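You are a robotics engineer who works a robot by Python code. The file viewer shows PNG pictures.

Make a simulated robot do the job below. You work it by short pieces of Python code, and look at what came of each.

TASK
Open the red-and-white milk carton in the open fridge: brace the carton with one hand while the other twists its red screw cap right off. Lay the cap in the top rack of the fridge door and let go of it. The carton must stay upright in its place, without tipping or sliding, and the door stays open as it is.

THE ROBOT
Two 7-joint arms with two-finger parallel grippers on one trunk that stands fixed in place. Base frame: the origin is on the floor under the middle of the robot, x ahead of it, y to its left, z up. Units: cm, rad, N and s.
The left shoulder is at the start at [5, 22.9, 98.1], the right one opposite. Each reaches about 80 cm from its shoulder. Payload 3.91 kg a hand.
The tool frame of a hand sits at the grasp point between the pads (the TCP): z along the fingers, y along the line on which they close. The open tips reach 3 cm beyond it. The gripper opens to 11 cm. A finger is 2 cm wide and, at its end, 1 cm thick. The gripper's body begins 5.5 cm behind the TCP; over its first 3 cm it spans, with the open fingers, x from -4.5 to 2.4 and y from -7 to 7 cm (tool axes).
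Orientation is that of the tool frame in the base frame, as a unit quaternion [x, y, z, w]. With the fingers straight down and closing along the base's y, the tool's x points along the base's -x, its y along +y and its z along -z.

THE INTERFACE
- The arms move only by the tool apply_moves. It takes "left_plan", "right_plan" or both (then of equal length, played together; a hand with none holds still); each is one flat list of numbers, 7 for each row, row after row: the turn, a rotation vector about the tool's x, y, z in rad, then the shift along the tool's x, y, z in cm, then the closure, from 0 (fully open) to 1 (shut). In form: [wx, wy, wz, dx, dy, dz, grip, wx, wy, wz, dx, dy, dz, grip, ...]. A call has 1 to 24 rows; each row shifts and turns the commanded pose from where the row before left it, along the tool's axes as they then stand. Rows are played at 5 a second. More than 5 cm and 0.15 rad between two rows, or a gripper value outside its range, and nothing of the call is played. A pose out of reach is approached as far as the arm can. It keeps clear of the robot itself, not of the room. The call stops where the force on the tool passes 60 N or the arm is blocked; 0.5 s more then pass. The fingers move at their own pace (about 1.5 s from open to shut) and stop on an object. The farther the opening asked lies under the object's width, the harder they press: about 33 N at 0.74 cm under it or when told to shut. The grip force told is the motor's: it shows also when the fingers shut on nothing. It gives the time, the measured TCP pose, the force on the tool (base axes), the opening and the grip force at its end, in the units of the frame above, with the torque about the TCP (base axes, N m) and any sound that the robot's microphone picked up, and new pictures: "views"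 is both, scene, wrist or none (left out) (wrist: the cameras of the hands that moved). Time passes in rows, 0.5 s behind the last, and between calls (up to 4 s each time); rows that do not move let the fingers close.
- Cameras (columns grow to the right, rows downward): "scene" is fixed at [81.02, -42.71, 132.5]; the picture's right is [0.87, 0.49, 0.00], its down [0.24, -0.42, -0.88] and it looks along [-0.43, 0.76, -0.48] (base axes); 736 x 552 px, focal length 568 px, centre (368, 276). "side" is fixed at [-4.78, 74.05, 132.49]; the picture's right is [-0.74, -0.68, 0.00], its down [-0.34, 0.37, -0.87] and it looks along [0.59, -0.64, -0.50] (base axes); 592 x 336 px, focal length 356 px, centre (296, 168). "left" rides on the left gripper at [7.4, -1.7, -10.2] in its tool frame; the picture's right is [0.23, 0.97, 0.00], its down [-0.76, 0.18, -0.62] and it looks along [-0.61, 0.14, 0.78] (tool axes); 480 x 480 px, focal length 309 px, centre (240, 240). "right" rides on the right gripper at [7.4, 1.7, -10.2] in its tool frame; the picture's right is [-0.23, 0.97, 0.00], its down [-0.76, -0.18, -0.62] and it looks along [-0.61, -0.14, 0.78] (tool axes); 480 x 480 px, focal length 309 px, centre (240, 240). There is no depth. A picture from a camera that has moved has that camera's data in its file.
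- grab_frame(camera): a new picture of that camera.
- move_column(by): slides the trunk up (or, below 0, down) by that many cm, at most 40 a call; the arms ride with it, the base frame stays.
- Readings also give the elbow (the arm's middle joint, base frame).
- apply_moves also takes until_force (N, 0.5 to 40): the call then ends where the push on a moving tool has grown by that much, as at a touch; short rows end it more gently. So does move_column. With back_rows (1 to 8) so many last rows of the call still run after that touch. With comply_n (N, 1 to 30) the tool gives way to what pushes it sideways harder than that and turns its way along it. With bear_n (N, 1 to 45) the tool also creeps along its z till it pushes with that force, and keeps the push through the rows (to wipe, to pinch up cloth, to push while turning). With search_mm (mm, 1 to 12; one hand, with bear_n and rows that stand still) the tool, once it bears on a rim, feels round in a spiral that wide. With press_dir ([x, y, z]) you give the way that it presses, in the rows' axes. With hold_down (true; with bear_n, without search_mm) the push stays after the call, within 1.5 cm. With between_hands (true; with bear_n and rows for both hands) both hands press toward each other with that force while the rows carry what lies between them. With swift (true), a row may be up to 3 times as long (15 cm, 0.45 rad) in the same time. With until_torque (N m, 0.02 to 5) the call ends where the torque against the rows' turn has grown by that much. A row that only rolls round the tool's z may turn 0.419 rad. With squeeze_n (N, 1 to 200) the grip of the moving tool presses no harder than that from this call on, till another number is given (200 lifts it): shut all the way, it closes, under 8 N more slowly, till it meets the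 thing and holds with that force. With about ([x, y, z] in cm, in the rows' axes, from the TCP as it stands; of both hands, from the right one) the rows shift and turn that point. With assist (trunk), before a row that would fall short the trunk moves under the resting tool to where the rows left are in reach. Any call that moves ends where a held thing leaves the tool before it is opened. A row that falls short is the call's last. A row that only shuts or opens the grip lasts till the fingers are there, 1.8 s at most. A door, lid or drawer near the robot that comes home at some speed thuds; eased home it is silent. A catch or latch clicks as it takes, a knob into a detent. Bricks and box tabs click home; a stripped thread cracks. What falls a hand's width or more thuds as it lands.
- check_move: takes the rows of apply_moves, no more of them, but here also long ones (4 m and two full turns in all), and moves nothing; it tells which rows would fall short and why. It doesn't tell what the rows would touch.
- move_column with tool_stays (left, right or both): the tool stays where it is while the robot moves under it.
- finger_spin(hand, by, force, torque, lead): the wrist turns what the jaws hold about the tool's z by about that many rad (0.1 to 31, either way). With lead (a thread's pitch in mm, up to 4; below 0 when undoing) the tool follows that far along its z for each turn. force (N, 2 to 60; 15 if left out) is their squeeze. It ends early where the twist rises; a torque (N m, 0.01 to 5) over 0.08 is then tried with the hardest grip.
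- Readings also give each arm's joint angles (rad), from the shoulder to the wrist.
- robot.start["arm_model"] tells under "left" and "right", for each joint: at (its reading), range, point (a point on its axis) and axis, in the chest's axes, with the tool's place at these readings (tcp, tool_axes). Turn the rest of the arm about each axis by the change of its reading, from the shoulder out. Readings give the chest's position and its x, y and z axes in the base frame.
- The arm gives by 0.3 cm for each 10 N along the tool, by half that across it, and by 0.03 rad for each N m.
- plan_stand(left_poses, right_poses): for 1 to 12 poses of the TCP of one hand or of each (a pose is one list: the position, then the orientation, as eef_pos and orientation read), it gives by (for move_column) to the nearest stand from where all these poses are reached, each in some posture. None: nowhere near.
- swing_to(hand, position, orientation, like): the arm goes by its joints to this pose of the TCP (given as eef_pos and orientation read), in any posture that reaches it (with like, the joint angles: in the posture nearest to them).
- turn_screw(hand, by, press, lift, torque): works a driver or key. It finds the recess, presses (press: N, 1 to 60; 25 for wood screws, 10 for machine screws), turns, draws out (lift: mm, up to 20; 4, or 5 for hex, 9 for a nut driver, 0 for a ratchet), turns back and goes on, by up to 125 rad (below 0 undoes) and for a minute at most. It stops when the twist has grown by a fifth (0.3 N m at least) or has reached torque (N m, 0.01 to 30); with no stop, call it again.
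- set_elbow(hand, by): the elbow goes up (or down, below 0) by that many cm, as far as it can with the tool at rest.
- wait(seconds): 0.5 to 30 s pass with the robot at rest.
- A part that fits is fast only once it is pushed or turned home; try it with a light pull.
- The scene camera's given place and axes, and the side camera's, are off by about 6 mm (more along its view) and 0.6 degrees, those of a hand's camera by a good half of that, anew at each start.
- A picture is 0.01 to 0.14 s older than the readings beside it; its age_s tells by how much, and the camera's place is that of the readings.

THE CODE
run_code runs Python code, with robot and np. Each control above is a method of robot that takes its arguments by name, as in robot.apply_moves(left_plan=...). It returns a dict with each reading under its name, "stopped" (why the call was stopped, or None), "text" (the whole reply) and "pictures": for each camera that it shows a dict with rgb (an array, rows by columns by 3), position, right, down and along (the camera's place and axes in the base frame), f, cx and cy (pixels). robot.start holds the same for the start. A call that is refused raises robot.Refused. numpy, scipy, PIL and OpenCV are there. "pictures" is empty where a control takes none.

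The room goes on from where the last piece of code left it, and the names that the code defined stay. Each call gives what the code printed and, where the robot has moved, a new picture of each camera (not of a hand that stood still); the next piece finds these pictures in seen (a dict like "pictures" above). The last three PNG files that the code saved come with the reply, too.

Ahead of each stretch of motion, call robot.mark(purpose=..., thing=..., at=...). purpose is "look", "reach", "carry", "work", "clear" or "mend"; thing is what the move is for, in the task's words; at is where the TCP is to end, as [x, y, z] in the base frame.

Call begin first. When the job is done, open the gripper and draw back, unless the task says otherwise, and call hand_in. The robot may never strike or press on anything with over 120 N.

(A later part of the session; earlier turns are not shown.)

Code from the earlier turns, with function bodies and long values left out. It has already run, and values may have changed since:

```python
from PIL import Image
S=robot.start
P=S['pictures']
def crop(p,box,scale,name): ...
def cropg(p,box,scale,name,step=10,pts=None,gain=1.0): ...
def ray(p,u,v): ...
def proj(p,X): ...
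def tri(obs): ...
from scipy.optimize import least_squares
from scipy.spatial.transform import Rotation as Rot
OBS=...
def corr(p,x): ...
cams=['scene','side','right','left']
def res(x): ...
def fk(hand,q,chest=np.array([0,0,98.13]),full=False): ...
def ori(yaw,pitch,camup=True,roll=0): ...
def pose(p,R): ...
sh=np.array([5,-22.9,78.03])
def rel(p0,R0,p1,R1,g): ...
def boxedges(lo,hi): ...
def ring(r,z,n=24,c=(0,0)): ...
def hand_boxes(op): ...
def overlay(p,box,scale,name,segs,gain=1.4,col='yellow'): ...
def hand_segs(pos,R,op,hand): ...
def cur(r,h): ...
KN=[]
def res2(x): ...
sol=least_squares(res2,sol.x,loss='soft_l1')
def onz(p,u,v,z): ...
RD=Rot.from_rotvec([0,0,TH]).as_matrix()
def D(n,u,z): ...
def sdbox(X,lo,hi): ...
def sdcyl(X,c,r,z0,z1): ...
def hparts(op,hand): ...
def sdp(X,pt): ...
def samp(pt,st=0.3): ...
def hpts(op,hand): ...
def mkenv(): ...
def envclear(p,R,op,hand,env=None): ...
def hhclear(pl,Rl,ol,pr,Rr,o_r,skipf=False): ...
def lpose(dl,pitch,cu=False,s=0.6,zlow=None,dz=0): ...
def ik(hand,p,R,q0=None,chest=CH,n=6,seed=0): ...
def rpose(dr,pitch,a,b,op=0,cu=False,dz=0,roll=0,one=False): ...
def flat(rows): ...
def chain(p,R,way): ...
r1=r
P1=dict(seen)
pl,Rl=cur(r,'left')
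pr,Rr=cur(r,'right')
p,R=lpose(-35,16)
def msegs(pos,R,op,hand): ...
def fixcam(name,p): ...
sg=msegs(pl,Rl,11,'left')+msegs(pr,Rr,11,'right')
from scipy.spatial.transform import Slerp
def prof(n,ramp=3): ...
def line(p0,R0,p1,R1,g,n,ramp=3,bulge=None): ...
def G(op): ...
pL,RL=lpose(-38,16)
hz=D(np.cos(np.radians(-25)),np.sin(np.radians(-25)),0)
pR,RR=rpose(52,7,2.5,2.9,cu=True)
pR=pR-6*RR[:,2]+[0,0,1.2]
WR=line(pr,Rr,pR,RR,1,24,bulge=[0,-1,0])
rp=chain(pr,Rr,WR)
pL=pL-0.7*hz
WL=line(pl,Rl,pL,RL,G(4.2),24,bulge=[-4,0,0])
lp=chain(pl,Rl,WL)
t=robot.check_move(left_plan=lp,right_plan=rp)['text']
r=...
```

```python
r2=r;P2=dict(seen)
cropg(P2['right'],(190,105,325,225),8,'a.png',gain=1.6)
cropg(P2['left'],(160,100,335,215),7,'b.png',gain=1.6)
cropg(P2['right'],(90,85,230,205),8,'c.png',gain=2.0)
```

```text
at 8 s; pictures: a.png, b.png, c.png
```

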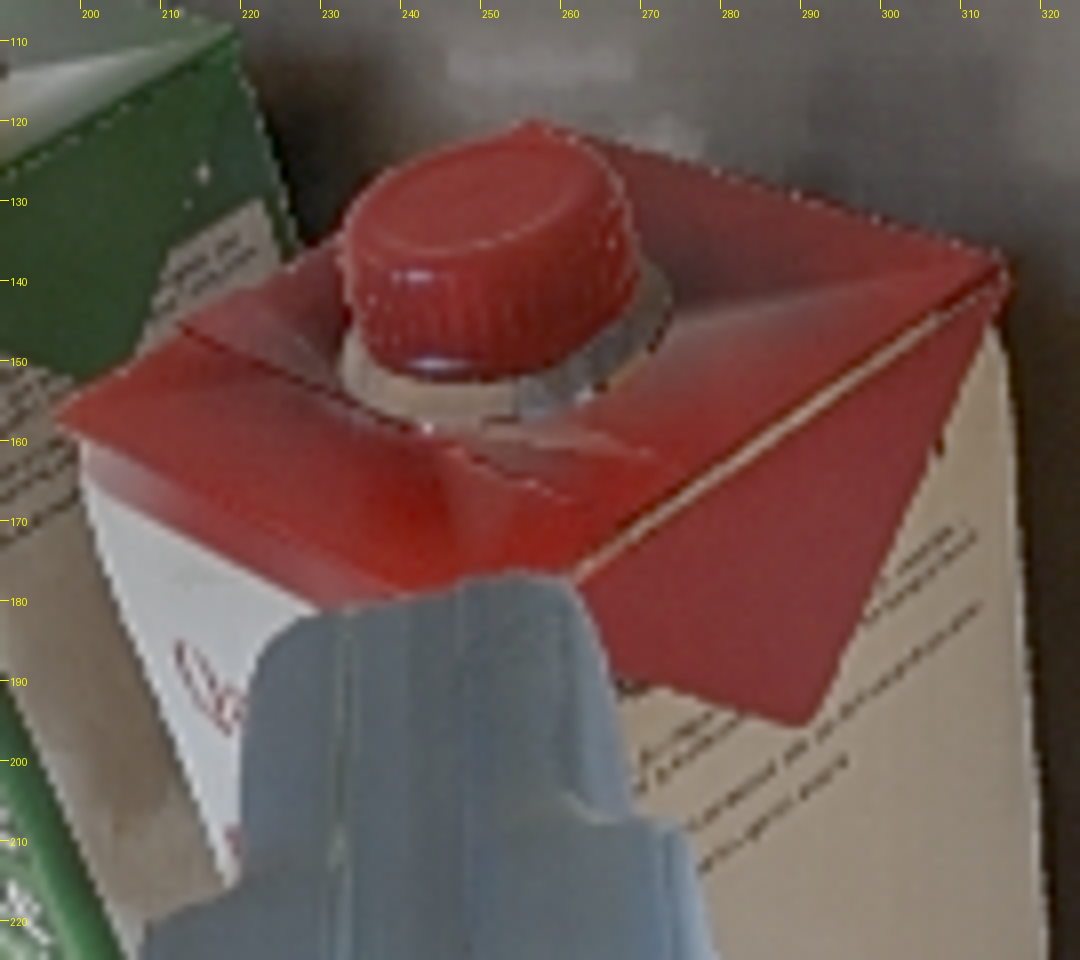

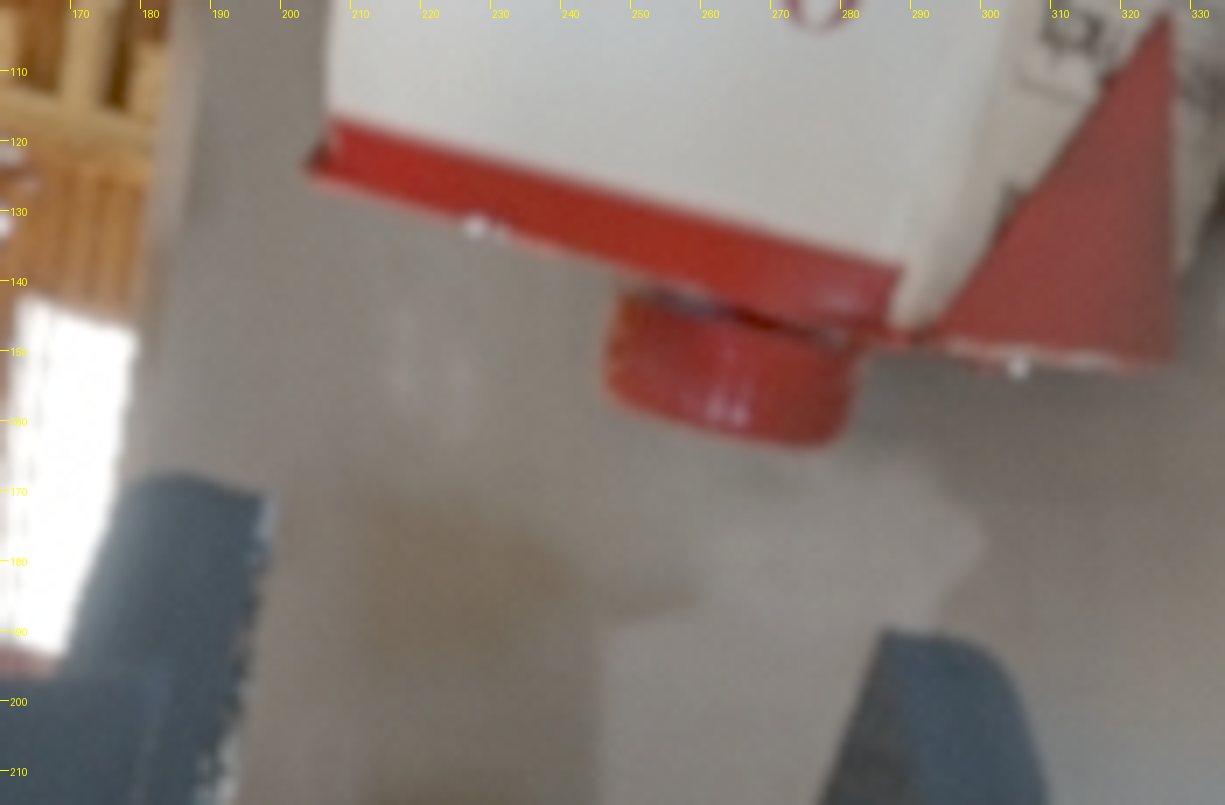

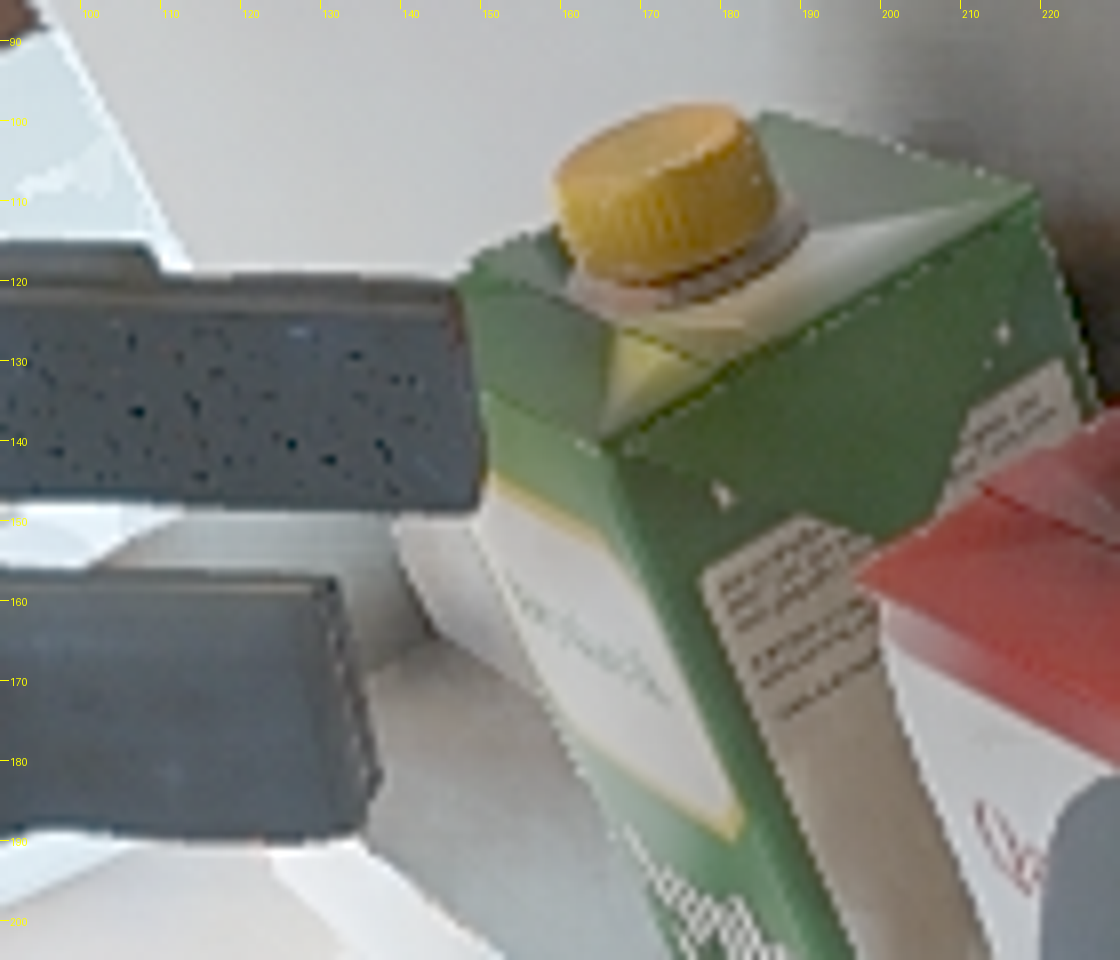

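```python
def fsegs(pos,R,op):
    E=[]
    for k,pt in hparts(op,'left').items():
        if k[0]=='f' and k[-1]!='2':E+=boxedges(pt[1],pt[2])
    return [(pos+R@a,pos+R@b) for a,b in E]
sg=fsegs(*cur(r2,'left'),4.22)+fsegs(*cur(r2,'right'),0)
overlay(P2['right'],(90,105,290,225),6,'a.png',sg,gain=2)
overlay(P2['left'],(60,110,320,220),5,'b.png',sg,gain=2)
ims=[]
for c,box in(('left',(100,140,140,180)),('left',(330,190,370,230)),('right',(110,190,150,230)),('right',(350,140,390,180))):
    overlay(P[c],box,12,'t.png',fsegs(*cur(S,c),11),gain=2);ims.append(np.array(Image.open('t.png')))
import os;os.remove('t.png')
Image.fromarray(np.vstack([np.hstack(ims[:2]),np.hstack(ims[2:])])).save('c.png')
```

```text
at 8 s; pictures: a.png, b.png, c.png
```

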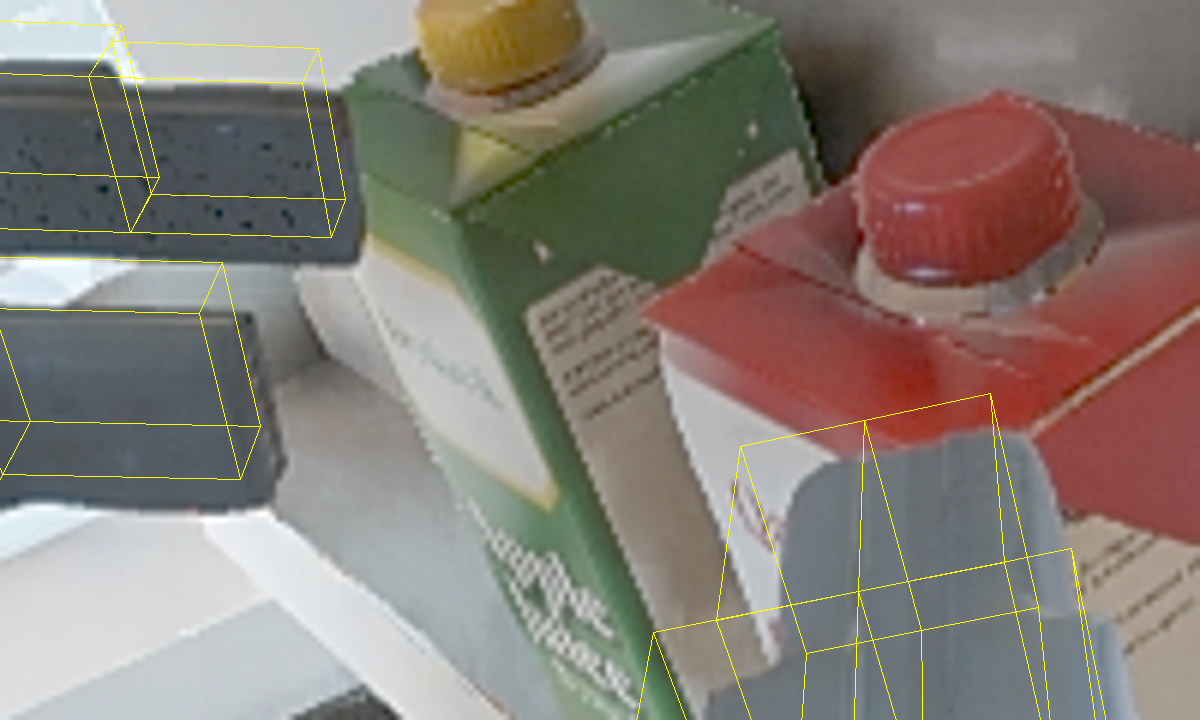

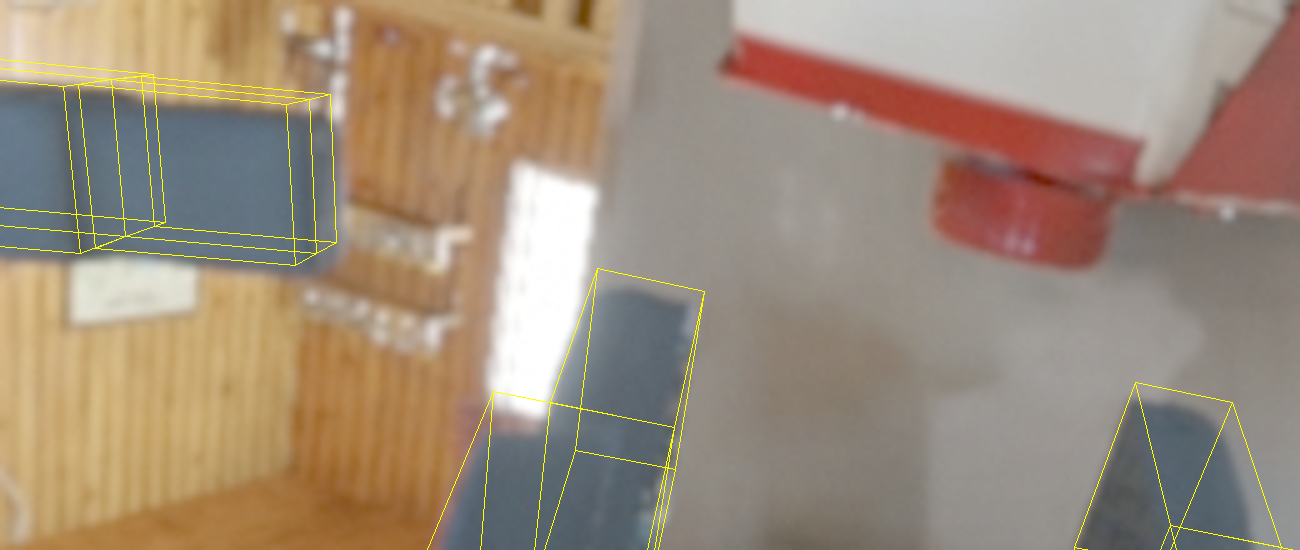

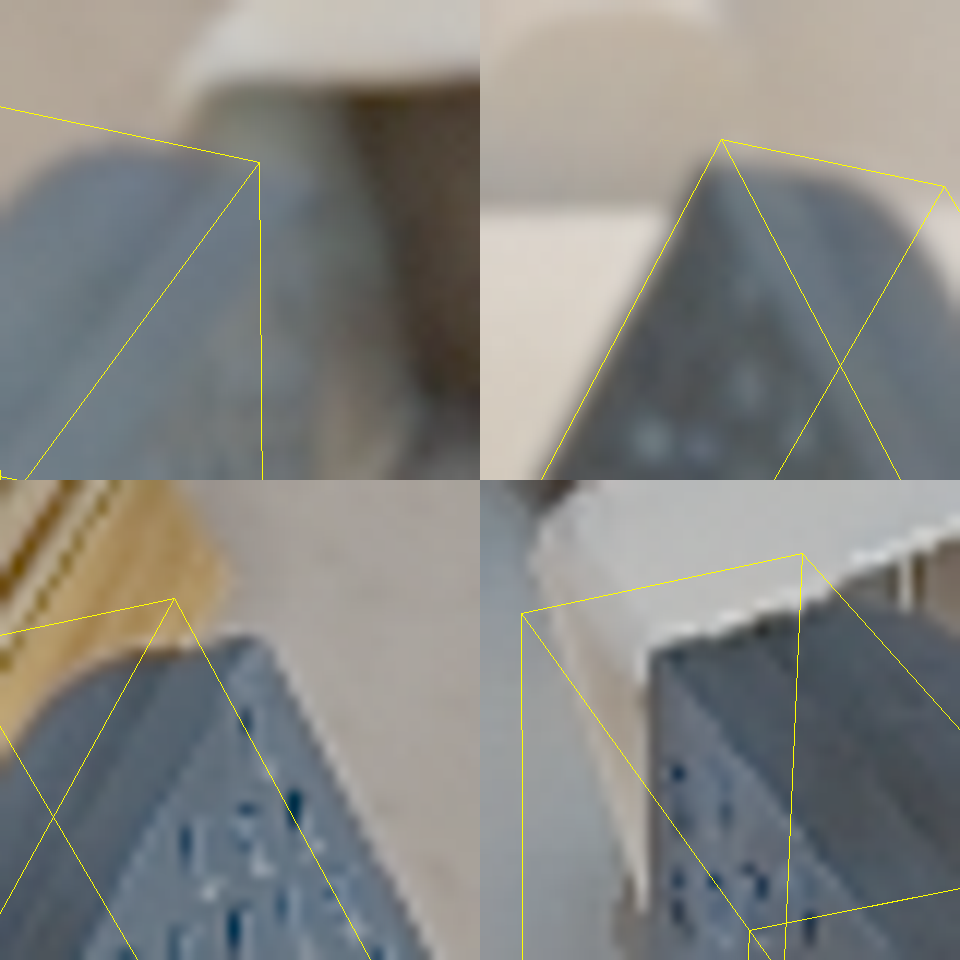

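```python
def corr2(p,x):
    q=dict(p);M=np.c_[p['right'],p['down'],p['along']];M2=M@Rot.from_rotvec(x[:3]).as_matrix()
    q['right'],q['down'],q['along']=M2.T;q['position']=p['position']+M@x[3:6];return q
def tp(r,h,v): p,R=cur(r,h);return p+R@np.array(v,float)
K2=[(c,P[c],X,uv,.7) for c,X,uv in KN]
K2+=[('left',P['left'],tp(S,'left',[1,-5.49,3]),(125.8,155.7),1),('left',P['left'],tp(S,'left',[1,5.49,3]),(348.6,203.3),1),
('left',P2['left'],tp(r2,'left',[1,-2.11,3]),(199.5,170.5),1),('left',P2['left'],tp(r2,'left',[1,2.11,3]),(286,189.3),1),
('right',P['right'],tp(S,'right',[1,-5.5,3]),(131.8,202.9),1),('right',P['right'],tp(S,'right',[1,5.5,3]),(364,154.2),1),('right',P2['right'],tp(r2,'right',[1,0,3]),(240.8,179.5),1),
('right',P2['right'],tp(r2,'left',[1,2.11,3]),(150.7,149.2),1.5),('right',P2['right'],tp(r2,'left',[-1,2.11,3]),(146,123.5),1.5),('right',P2['right'],tp(r2,'left',[-1,-2.11,3]),(132,156),1.5),
('left',P2['left'],tp(r2,'right',[0,0,3]),(124.1,147.9),1.5)]
O2={n:[(c,P[c],uv) for c,uv in o.items()] for n,o in OBS.items()}
O2['cap']+=[('right',P2['right'],(249,129.7))]
O2['C_f0']+=[('left',P2['left'],(204.5,125.3))]
O2['C_f1']+=[('left',P2['left'],(291,149.6)),('right',P2['right'],(197.2,158))]
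O2['C_b1']=[('left',P2['left'],(327.5,152.5)),('right',P2['right'],(257,119.7))]
O2['C_b0']=[('scene',P['scene'],(477.7,479.3)),('right',P2['right'],(316,137.3))]
O2['Jcap']+=[('right',P2['right'],(170.8,103.3))]
O2['J_f0']+=[('right',P2['right'],(165.3,140.3)),('left',P2['left'],(382.5,176))]
n2=list(O2);X0=np.array([tri([(p,*uv) for c,p,uv in O2[n]])[0] for n in n2])
SIL=[('left',P2['left'],(246.3,153)),('left',P2['left'],(282.5,154)),('right',P2['right'],(232.6,140)),('right',P2['right'],(269.5,135))]
def res3(x):
    r=[];M={c:x[6*i:6*i+6] for i,c in enumerate(cams)}
    for i,c in enumerate(cams):
        s=1 if i<2 else .55;r+=list(M[c][:3]/(0.007*s))+list(M[c][3:]/(0.45*s))
    X=dict(zip(n2,x[25:].reshape(-1,3)))
    for n in n2:
        for c,p,uv in O2[n]: r+=list((proj(corr2(p,M[c]),X[n])-uv)/0.8)
    for c,p,Xk,uv,s in K2: r+=list((proj(corr2(p,M[c]),Xk)-uv)/s)
    for c,p,uv in SIL:
        o,d=ray(corr2(p,M[c]),*uv);nn=np.cross(d,[0,0,1]);nn/=np.linalg.norm(nn);r.append((abs((X['cap']-o)@nn)-x[24])/0.04)
    return np.array(r)
s3=least_squares(res3,np.r_[np.zeros(24),1.3,X0.ravel()],loss='soft_l1')
MC={c:s3.x[6*i:6*i+6] for i,c in enumerate(cams)}
def fx(c,p): return corr2(p,MC[c])
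print(s3.x[:24].reshape(4,6)*[57,57,57,1,1,1],s3.x[24]);print(res3(s3.x)[-38:])
PT=dict(zip(n2,s3.x[25:].reshape(-1,3)))
for n in n2: print(n,RD.T@PT[n],[tuple(np.round(proj(fx(c,p),PT[n])-uv,1).tolist()) for c,p,uv in O2[n]])
def capsegs(c,r=1.3,h=1.15):
    return [(a+[c[0],c[1],0],b+[c[0],c[1],0]) for a,b in ring(r,c[2])+ring(r,c[2]-h)]
sg=capsegs(PT['cap'],s3.x[24])+[(PT[a],PT[b]) for a,b in(('C_f0','C_f1'),('C_f1','C_b1'),('C_b1','C_b0'),('C_b0','C_f0'))]+capsegs(PT['cap']-[0,0,1.35],1.65,0.15)
overlay(fx('right',P2['right']),(190,105,325,225),8,'a.png',sg)
overlay(fx('left',P2['left']),(190,100,335,180),8,'b.png',sg)
```

```text
[[ 0.1   0.45 -0.68 -0.03 -0.1  -0.58]
 [ 0.21  0.17  0.07 -0.04  0.32  0.29]
 [ 0.23 -0.24  0.23 -0.34 -0.17  0.1 ]
 [-0.18 -0.24 -0.18  0.05 -0.11 -0.36]] 1.3092937316140716
[-0.39  0.19 -0.51 -0.6   0.88  0.29  0.29  0.08  0.33  0.15 -0.31  0.33
 -0.4   1.11 -0.56  0.61  2.86  0.57  0.41 -0.35  0.22  1.95 -0.92  0.87
  1.6   0.06 -0.15 -0.56 -0.09 -0.48  0.76 -1.97  0.97 -0.29 -1.31 -1.07
  1.01  1.4 ]
cap [66.22 15.18 53.95] [(-0.2, 0.3), (0.1, 0.3), (0.1, 0.4), (0.1, -0.1)]
glid [67.06 18.45 75.06] [(-0.1, 0.0), (0.1, 0.2), (0.1, 0.1), (-0.1, 0.1)]
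T_ft [62.52  8.95 98.98] [(0.0, -0.0), (0.1, 0.0)]
T_fb [62.57  9.1  91.98] [(-0.0, 0.0), (-0.0, -0.0)]
T_bt [71.29  8.79 98.93] [(0.1, -0.1), (0.2, 0.1)]
M_ft [62.64  8.71 69.  ] [(0.4, 0.0), (0.0, 0.8), (0.8, 0.7), (-0.8, -1.2)]
M_fb [62.66  8.81 61.93] [(0.3, 0.2), (0.3, -1.1), (0.1, -0.5), (0.2, -0.0)]
B_ft [62.69  8.55 37.11] [(0.2, 0.0), (0.2, -0.1), (0.2, -0.1), (-0.1, -0.1)]
B_fb [62.43  8.98 30.97] [(0.0, -0.2), (-0.3, -0.6), (0.2, 0.4)]
C_f0 [63.09 11.94 52.57] [(0.5, -1.1), (0.0, 0.1), (0.2, 0.5), (0.1, -0.0), (-0.3, -0.2)]
C_f1 [63.08 18.52 52.51] [(0.1, -0.1), (0.0, 0.1), (1.0, 0.1), (-0.3, -1.0), (-0.4, -2.1)]
J_f0 [62.99 23.73 52.56] [(0.3, -0.7), (-0.2, 0.2), (-1.0, 0.5), (-0.3, 0.0), (0.3, -0.0)]
J_f1 [62.89 30.55 52.3 ] [(-0.3, -0.1), (-0.1, -0.7), (-0.3, 0.3)]
Jcap [66.21 27.11 53.92] [(-0.3, -0.0), (-0.1, 0.9), (-0.3, 0.2)]
blid [67.08 33.47 71.32] [(-0.9, 0.1), (-0.3, 0.1), (-0.1, 0.5)]
but0 [70.07 23.79 96.25] [(-0.2, 0.1), (-0.2, -0.2)]
but1 [70.11 33.25 96.35] [(-0.2, 0.2), (-0.2, -0.2)]
C_b1 [69.55 18.48 52.49] [(-0.1, -0.7), (-0.3, -0.8)]
C_b0 [69.48 11.88 52.46] [(0.0, -0.2), (0.1, 0.1)]
at 8 s; pictures: a.png, b.png
```

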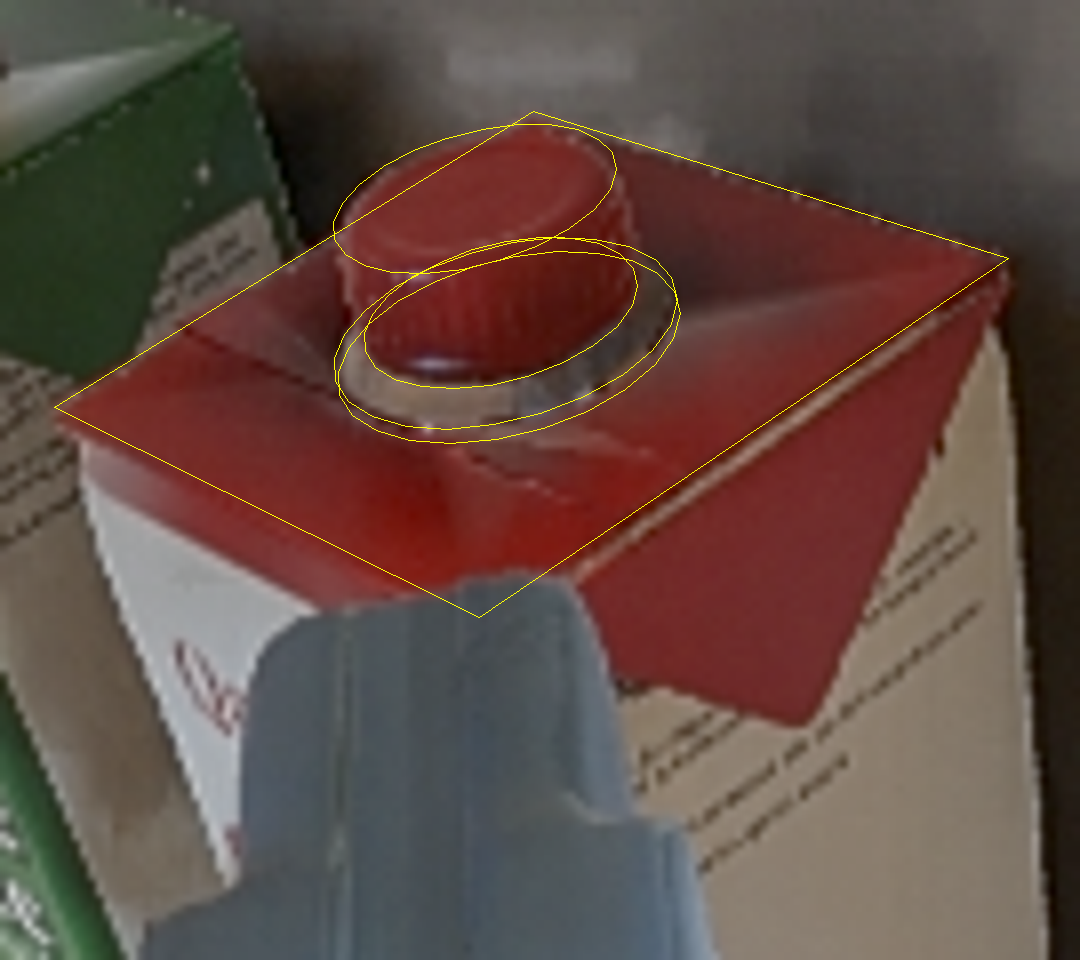

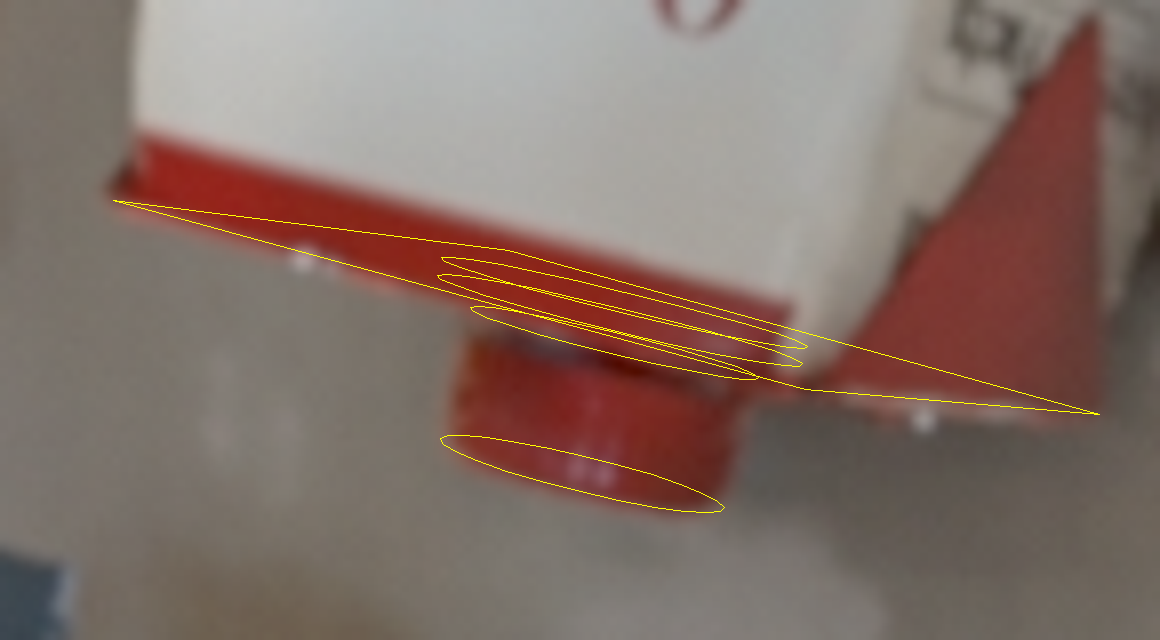

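```python
CAP=np.array([66.30,15.17,53.97]);ZT=52.5
ENV={'wall':('b',[71.25,3,20],[79,80,122]),'mid':('b',[62.55,8.7,61.9],[71.3,69,69]),'top':('b',[62.5,8.7,91.9],[71.3,69,99]),'bot':('b',[62.5,8.7,30],[71.3,69,37.1]),
 'juice':('b',[62.9,23.75,30],[69.6,30.5,52.55]),'jcap':('c',np.array([66.2,27.1]),1.35,52,54.0)}
for dr in(45,52,58):
  for a,b in((2.5,2.6),(2.6,2.8),(2.3,2.85),(2.0,2.9),(1.5,2.9),(1.0,2.9),(1.9,3.2),(1.0,3.3)):
    p,R=rpose(dr,5,a,b,cu=True)
    ok=[dl for dl in range(-40,5,2) if hhclear(*lpose(dl,16,s=0.45,zlow=ZT+.3),3.2,p,R,0)[0]>0.15]
    print(dr,a,b,round(np.linalg.norm(p-19*R[:,2]-sh),1),max(ok) if ok else None)
for pit in(15,16,17,18):
    print(pit,[(dl,)+envclear(*lpose(dl,pit,s=.45,zlow=ZT+.3),3.2,'left') for dl in(-48,-50,-52,-55,-58)])
pl,Rl=cur(r,'left')
print(robot.check_move(left_plan=chain(pl,Rl,[(*lpose(dl,16),.7) for dl in(-50,-45,-40,-35,-30,-25,-20,-15,-10,-5)]))['text'])
```

```text
45 2.5 2.6 58.1 -34
45 2.6 2.8 57.9 -28
45 2.3 2.85 58.1 -30
45 2.0 2.9 58.4 -26
45 1.5 2.9 58.8 -26
45 1.0 2.9 59.2 None
45 1.9 3.2 58.4 -22
45 1.0 3.3 59.1 -14
52 2.5 2.6 59.2 -32
52 2.6 2.8 59.0 -26
52 2.3 2.85 59.3 -28
52 2.0 2.9 59.5 -26
52 1.5 2.9 60.0 -20
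52 1.0 2.9 60.4 None
52 1.9 3.2 59.5 -22
52 1.0 3.3 60.3 -10
58 2.5 2.6 60.4 -28
58 2.6 2.8 60.3 -22
58 2.3 2.85 60.5 -24
58 2.0 2.9 60.8 -26
58 1.5 2.9 61.2 -20
58 1.0 2.9 61.7 -26
58 1.9 3.2 60.8 -18
58 1.0 3.3 61.5 -8
15 [(-48, 0.96, 'body', 'jcap'), (-50, 0.64, 'body', 'jcap'), (-52, 0.32, 'body', 'jcap'), (-55, -0.05, 'body', 'jcap'), (-58, -0.05, 'body', 'jcap')]
16 [(-48, 0.96, 'body', 'jcap'), (-50, 0.65, 'body', 'jcap'), (-52, 0.35, 'body', 'jcap'), (-55, 0.11, 'body', 'jcap'), (-58, 0.05, 'body', 'jcap')]
17 [(-48, 0.96, 'box', 'mid'), (-50, 0.69, 'body', 'jcap'), (-52, 0.44, 'body', 'jcap'), (-55, 0.24, 'body', 'jcap'), (-58, 0.21, 'body', 'jcap')]
18 [(-48, 0.8, 'box', 'mid'), (-50, 0.69, 'box', 'mid'), (-52, 0.55, 'body', 'jcap'), (-55, 0.39, 'box', 'mid'), (-58, 0.17, 'box', 'mid')]
every row is in reach
at 8 s; pictures: scene, side
```

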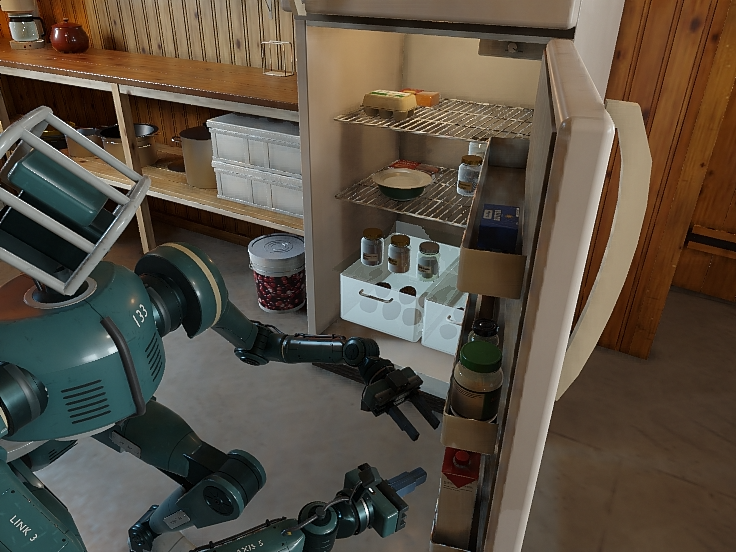

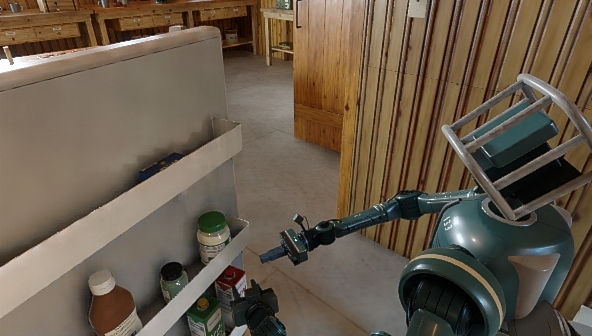

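```python
pl,Rl=cur(r,'left');pr,Rr=cur(r,'right')
pB,RB=rpose(54,5,2.5,2.8,cu=True)
pA,RA=lpose(-45,17,s=-2.4,zlow=ZT+.55)
WL=line(pL,RL,pA,RA,G(3.8),9);WR=line(pR,RR,pB+[0,0,.5],RB,1,9)
for a,b in list(zip(WL,WR))[::2]: print(envclear(a[0],a[1],4.2,'left'),envclear(b[0],b[1],0,'right'),hhclear(a[0],a[1],4.2,b[0],b[1],0))
lp=chain(pL,RL,WL);rp=chain(pR,RR,WR)
t=robot.check_move(left_plan=lp,right_plan=rp)['text'];print(t)
def err(r,h,p,R):
    a,B=cur(r,h);return RD.T@(a-p),np.degrees(RD.T@Rot.from_matrix(B@R.T).as_rotvec())
if t.startswith('every') and min(hhclear(a[0],a[1],4.0,b[0],b[1],0)[0] for a,b in zip(WL,WR))>0.6:
    robot.mark(purpose='reach',thing='milk carton',at=[float(x) for x in pB])
    r=robot.apply_moves(left_plan=lp,right_plan=rp)
    print(r['text']);print(err(r,'left',pA,RA),err(r,'right',pB+[0,0,.5],RB))
```

```text
(3.57, 'f1_0', 'juice') (6.05, 'f1_0', 'mid') (7.01, 'l:f-1_0', 'r:f-1_0')
(3.03, 'f1_1', 'juice') (6.07, 'f1_0', 'mid') (5.65, 'l:f-1_0', 'r:f-1_0')
(2.44, 'f1_1', 'juice') (6.24, 'f1_0', 'mid') (3.76, 'r:f-1_0', 'l:f-1_0')
(2.17, 'body', 'juice') (6.44, 'f1_1', 'mid') (2.0, 'l:f-1_0', 'r:f-1_0')
(1.69, 'body', 'juice') (6.54, 'body', 'mid') (1.19, 'l:f-1_0', 'r:f-1_0')
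every row is in reach
time: 10.5
left_eef_pos: [55.89, 33.92, 54.88]
left_orientation: [0.209, 0.776, -0.155, 0.575]
left_wrist_force: [0.4, 0.0, -0.3]
left_torque: [0.0, 0.0, 0.03]
left_opening: 3.85
left_grip_force: 0.1
left_joint angles: [0.159, 0.632, 0.087, 1.656, 1.408, -0.787, -0.782]
left_elbow: [11.03, 41.14, 53.57]
right_eef_pos: [57.67, 25.51, 54.27]
right_orientation: [0.609, 0.418, 0.556, -0.381]
right_wrist_force: [0.0, 0.6, -0.1]
right_torque: [-0.01, -0.01, -0.01]
right_opening: 0.0
right_grip_force: 23.1
right_joint angles: [1.016, -0.264, -1.251, 0.606, -0.426, 0.367, -1.874]
right_elbow: [30.39, -13.09, 63.09]
left joints allow a turn about the tool's z of: [2.094, -4.014]
right joints allow a turn about the tool's z of: [5.585, -1.222]
trunk travel left (down, up): [-0.1, 50.2]
chest position: [0.04, -0.01, 78.0]
chest axes: [[1.0, 0.0, 0.0], [0.0, 1.0, 0.0], [0.0, 0.0, 1.0]]
(array([-0.1 , -0.11, -0.  ]), array([-0.06, -0.05,  0.1 ])) (array([ 0.17, -0.03,  0.01]), array([-0.22,  0.11,  0.14]))
at 11 s; pictures: scene, right, left, side
```

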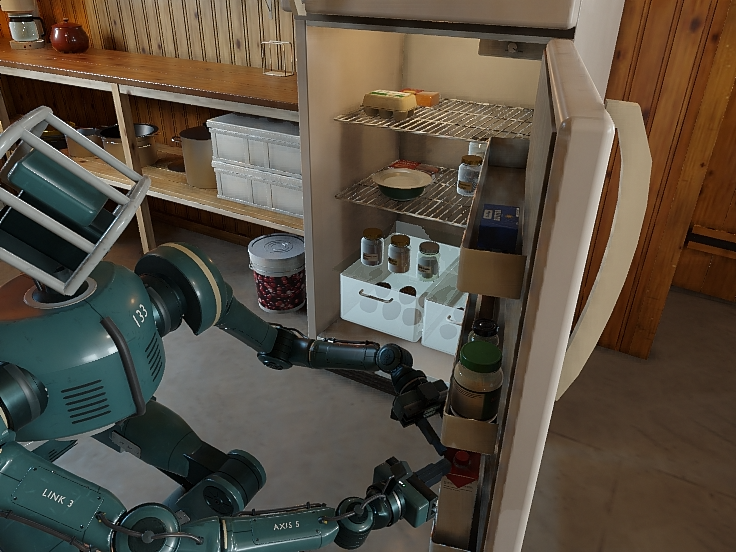

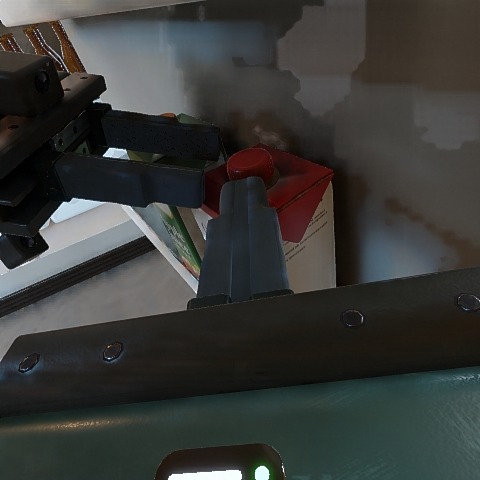

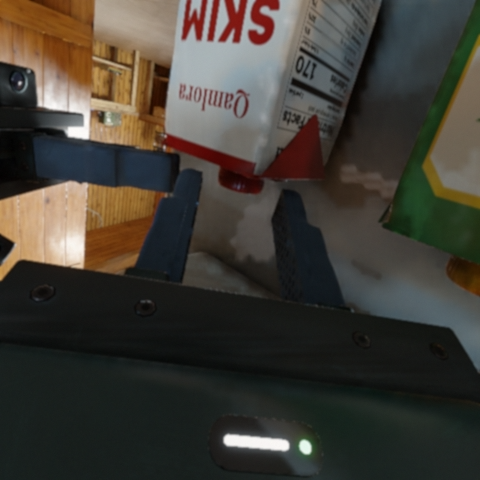

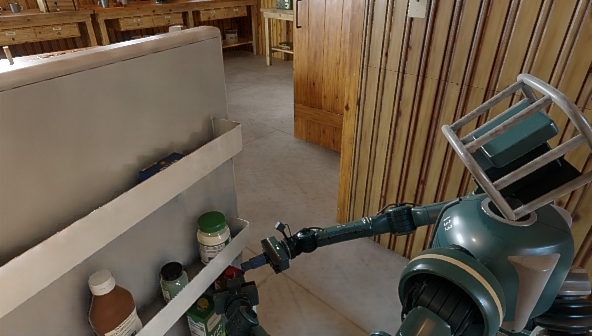

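```python
r3=r;P3=dict(seen)
def cartonsegs(dz=0):
    c=[D(66.3+a*3.2,15.2+b*3.3,ZT) for a,b in((-1,-1),(-1,1),(1,1),(1,-1))]
    return [(c[i],c[(i+1)%4]) for i in range(4)]+capsegs(D(*CAP)+[0,0,dz])
def look(r,pics=None,dz=0,fing=True):
    pics=pics or {c:robot.grab_frame(camera=c)['pictures'][c] for c in('left','right')}
    sg=cartonsegs(dz)
    if fing: sg=sg+fsegs(*cur(r,'left'),r['left_opening'])+fsegs(*cur(r,'right'),r['right_opening'])
    overlay(fx('right',pics['right']),(170,115,345,250),6,'a.png',sg,gain=2)
    overlay(fx('left',pics['left']),(130,125,335,235),6,'b.png',sg,gain=2)
    return pics
look(r,P3);
```

```text
at 11 s; pictures: a.png, b.png
```

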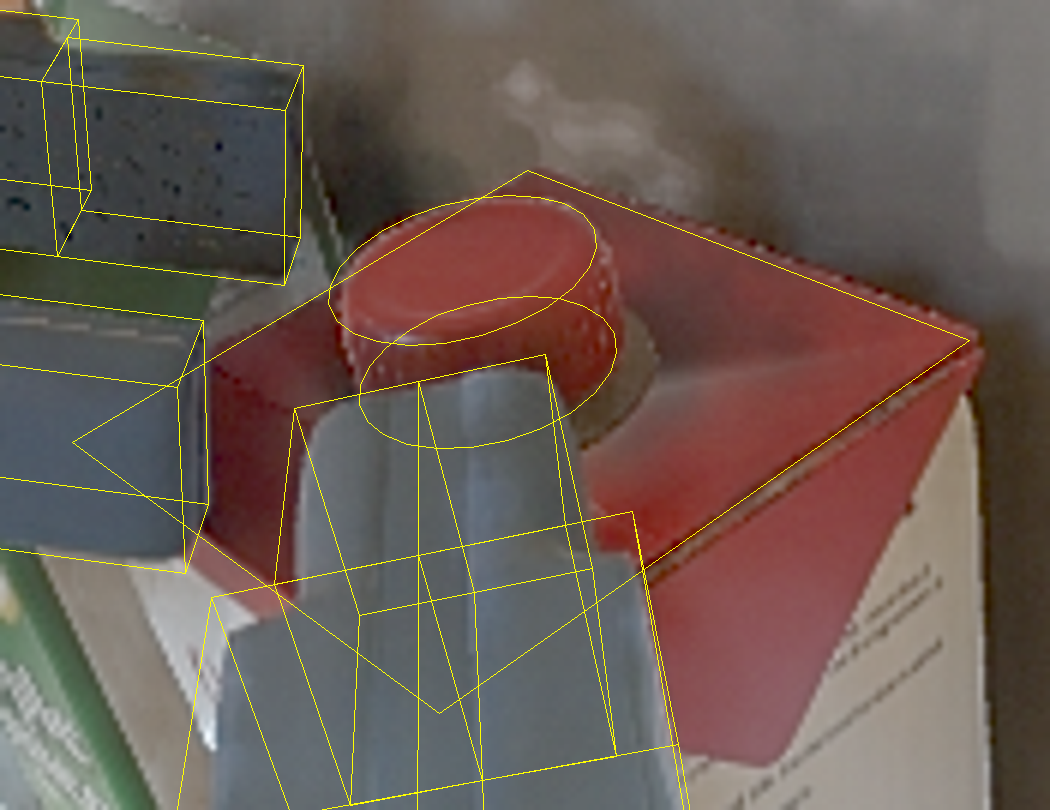

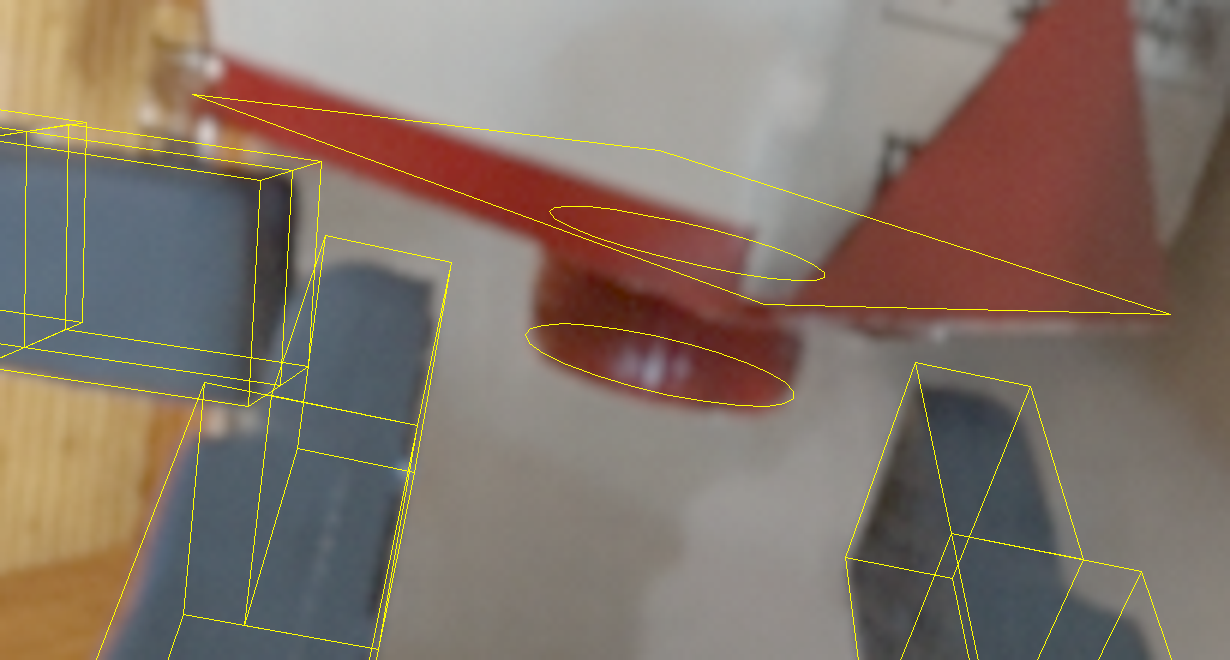

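```python
def camrel(r,h,p):
    a,R=cur(r,h);return R.T@(p['position']-a),R.T@np.c_[p['right'],p['down'],p['along']]
for rr,pp in((S,P),(r1,P1),(r2,P2),(r3,P3)):
    print(camrel(rr,'left',pp['left'])[0],camrel(rr,'right',pp['right'])[0])
g=robot.grab_frame(camera='left');print(g.keys(),g['text'],g['pictures']['left']['position'],P3['left']['position'])
CR={h:camrel(S,h,P[h]) for h in('left','right')}
def hp(h,p):
    R=Rot.from_matrix(np.c_[p['right'],p['down'],p['along']]@CR[h][1].T).as_matrix();return p['position']-R@CR[h][0],R
for h,pc,Rc in(('left',pA,RA),('right',pB+[0,0,.5],RB)):
    a,B=hp(h,P3[h]);print(h,RD.T@(a-pc),np.degrees(Rot.from_matrix(B@Rc.T).as_rotvec()))
def look(r,pics=None,dz=0,fing=True):
    pics=pics or {c:robot.grab_frame(camera=c)['pictures'][c] for c in('left','right')}
    sg=cartonsegs(dz)
    if fing: sg=sg+fsegs(*hp('left',pics['left']),r['left_opening'])+fsegs(*hp('right',pics['right']),r['right_opening'])
    overlay(fx('right',pics['right']),(170,115,345,250),6,'a.png',sg,gain=2)
    overlay(fx('left',pics['left']),(130,125,335,235),6,'b.png',sg,gain=2)
    return pics
look(r,P3);
```

```text
[  7.63  -1.62 -10.14] [  7.48   1.84 -10.14]
[  7.61  -1.68 -10.29] [  7.3    1.71 -10.26]
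[  7.59  -1.8  -10.39] [  7.41   1.79 -10.16]
[  7.47  -1.74 -10.34] [  7.34   1.89 -10.22]
dict_keys(['stopped', 'text', 'taken', 'pictures']) taken [44.58 38.48 50.74] [44.58 38.48 50.74]
left [-0.26 -0.06  0.2 ] [-0.1   0.01  0.23]
right [ 0.15 -0.12 -0.1 ] [-0.08  0.03  0.19]
at 11 s; pictures: a.png, b.png
```

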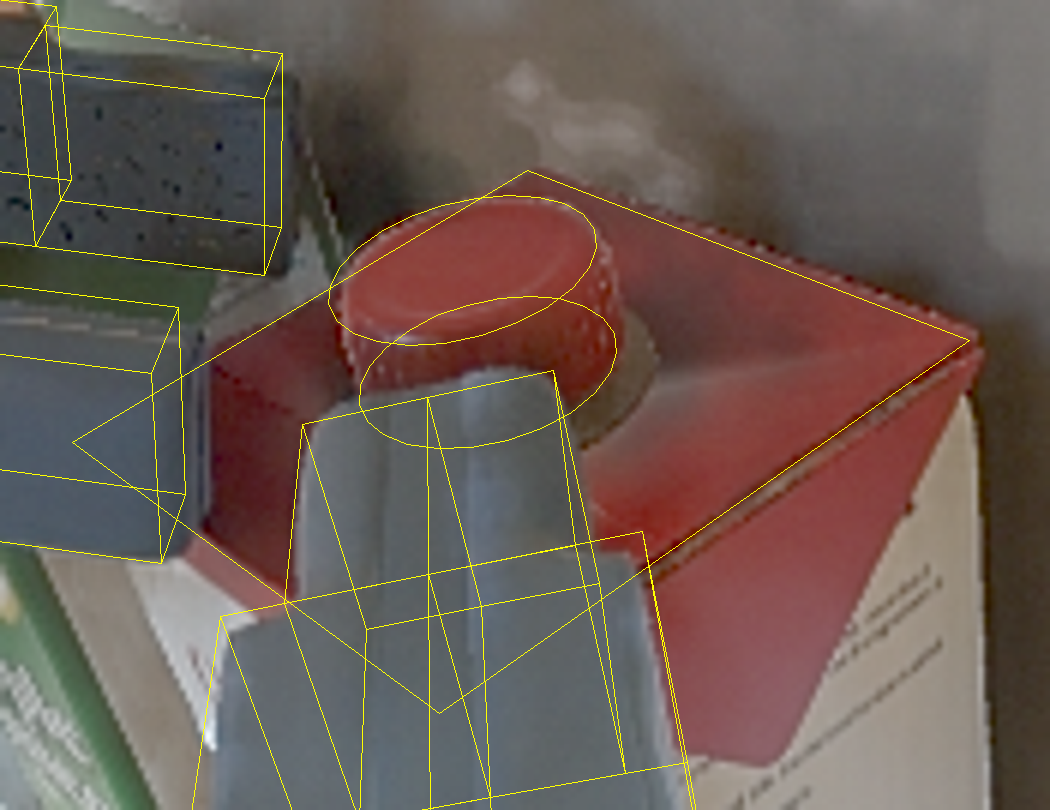

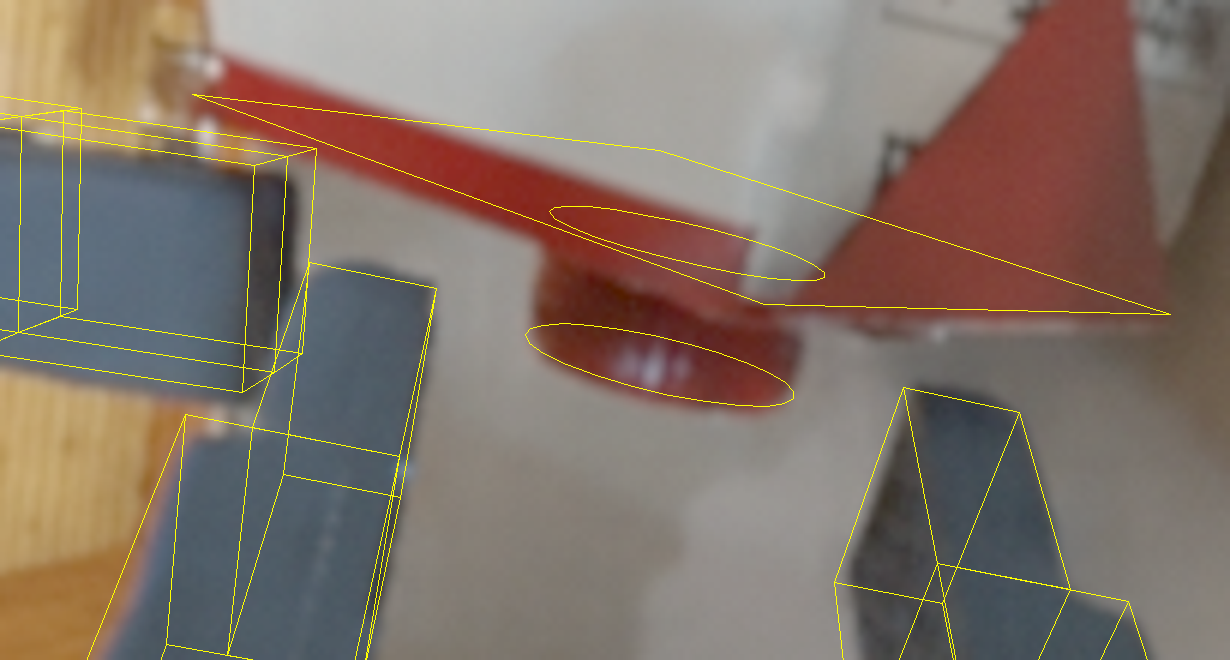

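```python
CMD={'left':(pA+[-0.08,-0.12,0.02],RA),'right':(pB+[0.09,0,.5],RB)}
def brief(r):
    print('t',r['time'],'stop',r['stopped'])
    for h in('left','right'):
        e=err(r,h,*CMD[h]);print(' ',h,'err',e[0],e[1],'F',RD.T@np.array(r[h+'_wrist_force']),'T',RD.T@np.array(r[h+'_torque']),'op',r[h+'_opening'],r[h+'_grip_force'])
    for l in r['text'].split('\n'):
        if not l.startswith(('time','left_','right_','left joints','right joints','trunk','chest')):print('  >',l)
def go(left=None,right=None,quiet=False,**kw):
    a={}
    if left:a['left_plan']=chain(*CMD['left'],left)
    if right:a['right_plan']=chain(*CMD['right'],right)
    r=robot.apply_moves(**a,**kw)
    for h,w in(('left',left),('right',right)):
        if w: CMD[h]=(np.array(w[-1][0]),w[-1][1]) if (r['stopped'] is None and 'bear_n' not in kw) else cur(r,h)
    if not quiet: brief(r)
    return r
robot.mark(purpose='work',thing='brace the milk carton',at=[float(x) for x in pB])
p,R=CMD['right']
r=go(right=[(p-[0,0,.11*k],R,1) for k in range(1,9)],until_force=4)
print(RD.T@tp(r,'right',[-1,0,3]))
if r['stopped']:
    p,R=CMD['right']
    r=go(right=[(p,R,1)]*8,bear_n=20,press_dir=[float(x) for x in R.T@[0,0,-1]],hold_down=True)
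    print(RD.T@tp(r,'right',[-1,0,3]))
look(r,fing=False);
```

```text
t 12.5 stop None
  left err [-0.    0.01 -0.  ] [-0.12 -0.01  0.19] F [-0.43  0.32 -0.4 ] T [-0.02 -0.01 -0.01] op 3.85 0.0
  right err [0.16 0.   0.19] [-0.22  0.11  0.14] F [-0.81 -1.13  4.  ] T [ 0.04 -0.1   0.  ] op 0.0 23.2
[64.04 12.35 52.3 ]
at 12 s; pictures: scene, right, side, a.png, b.png
```

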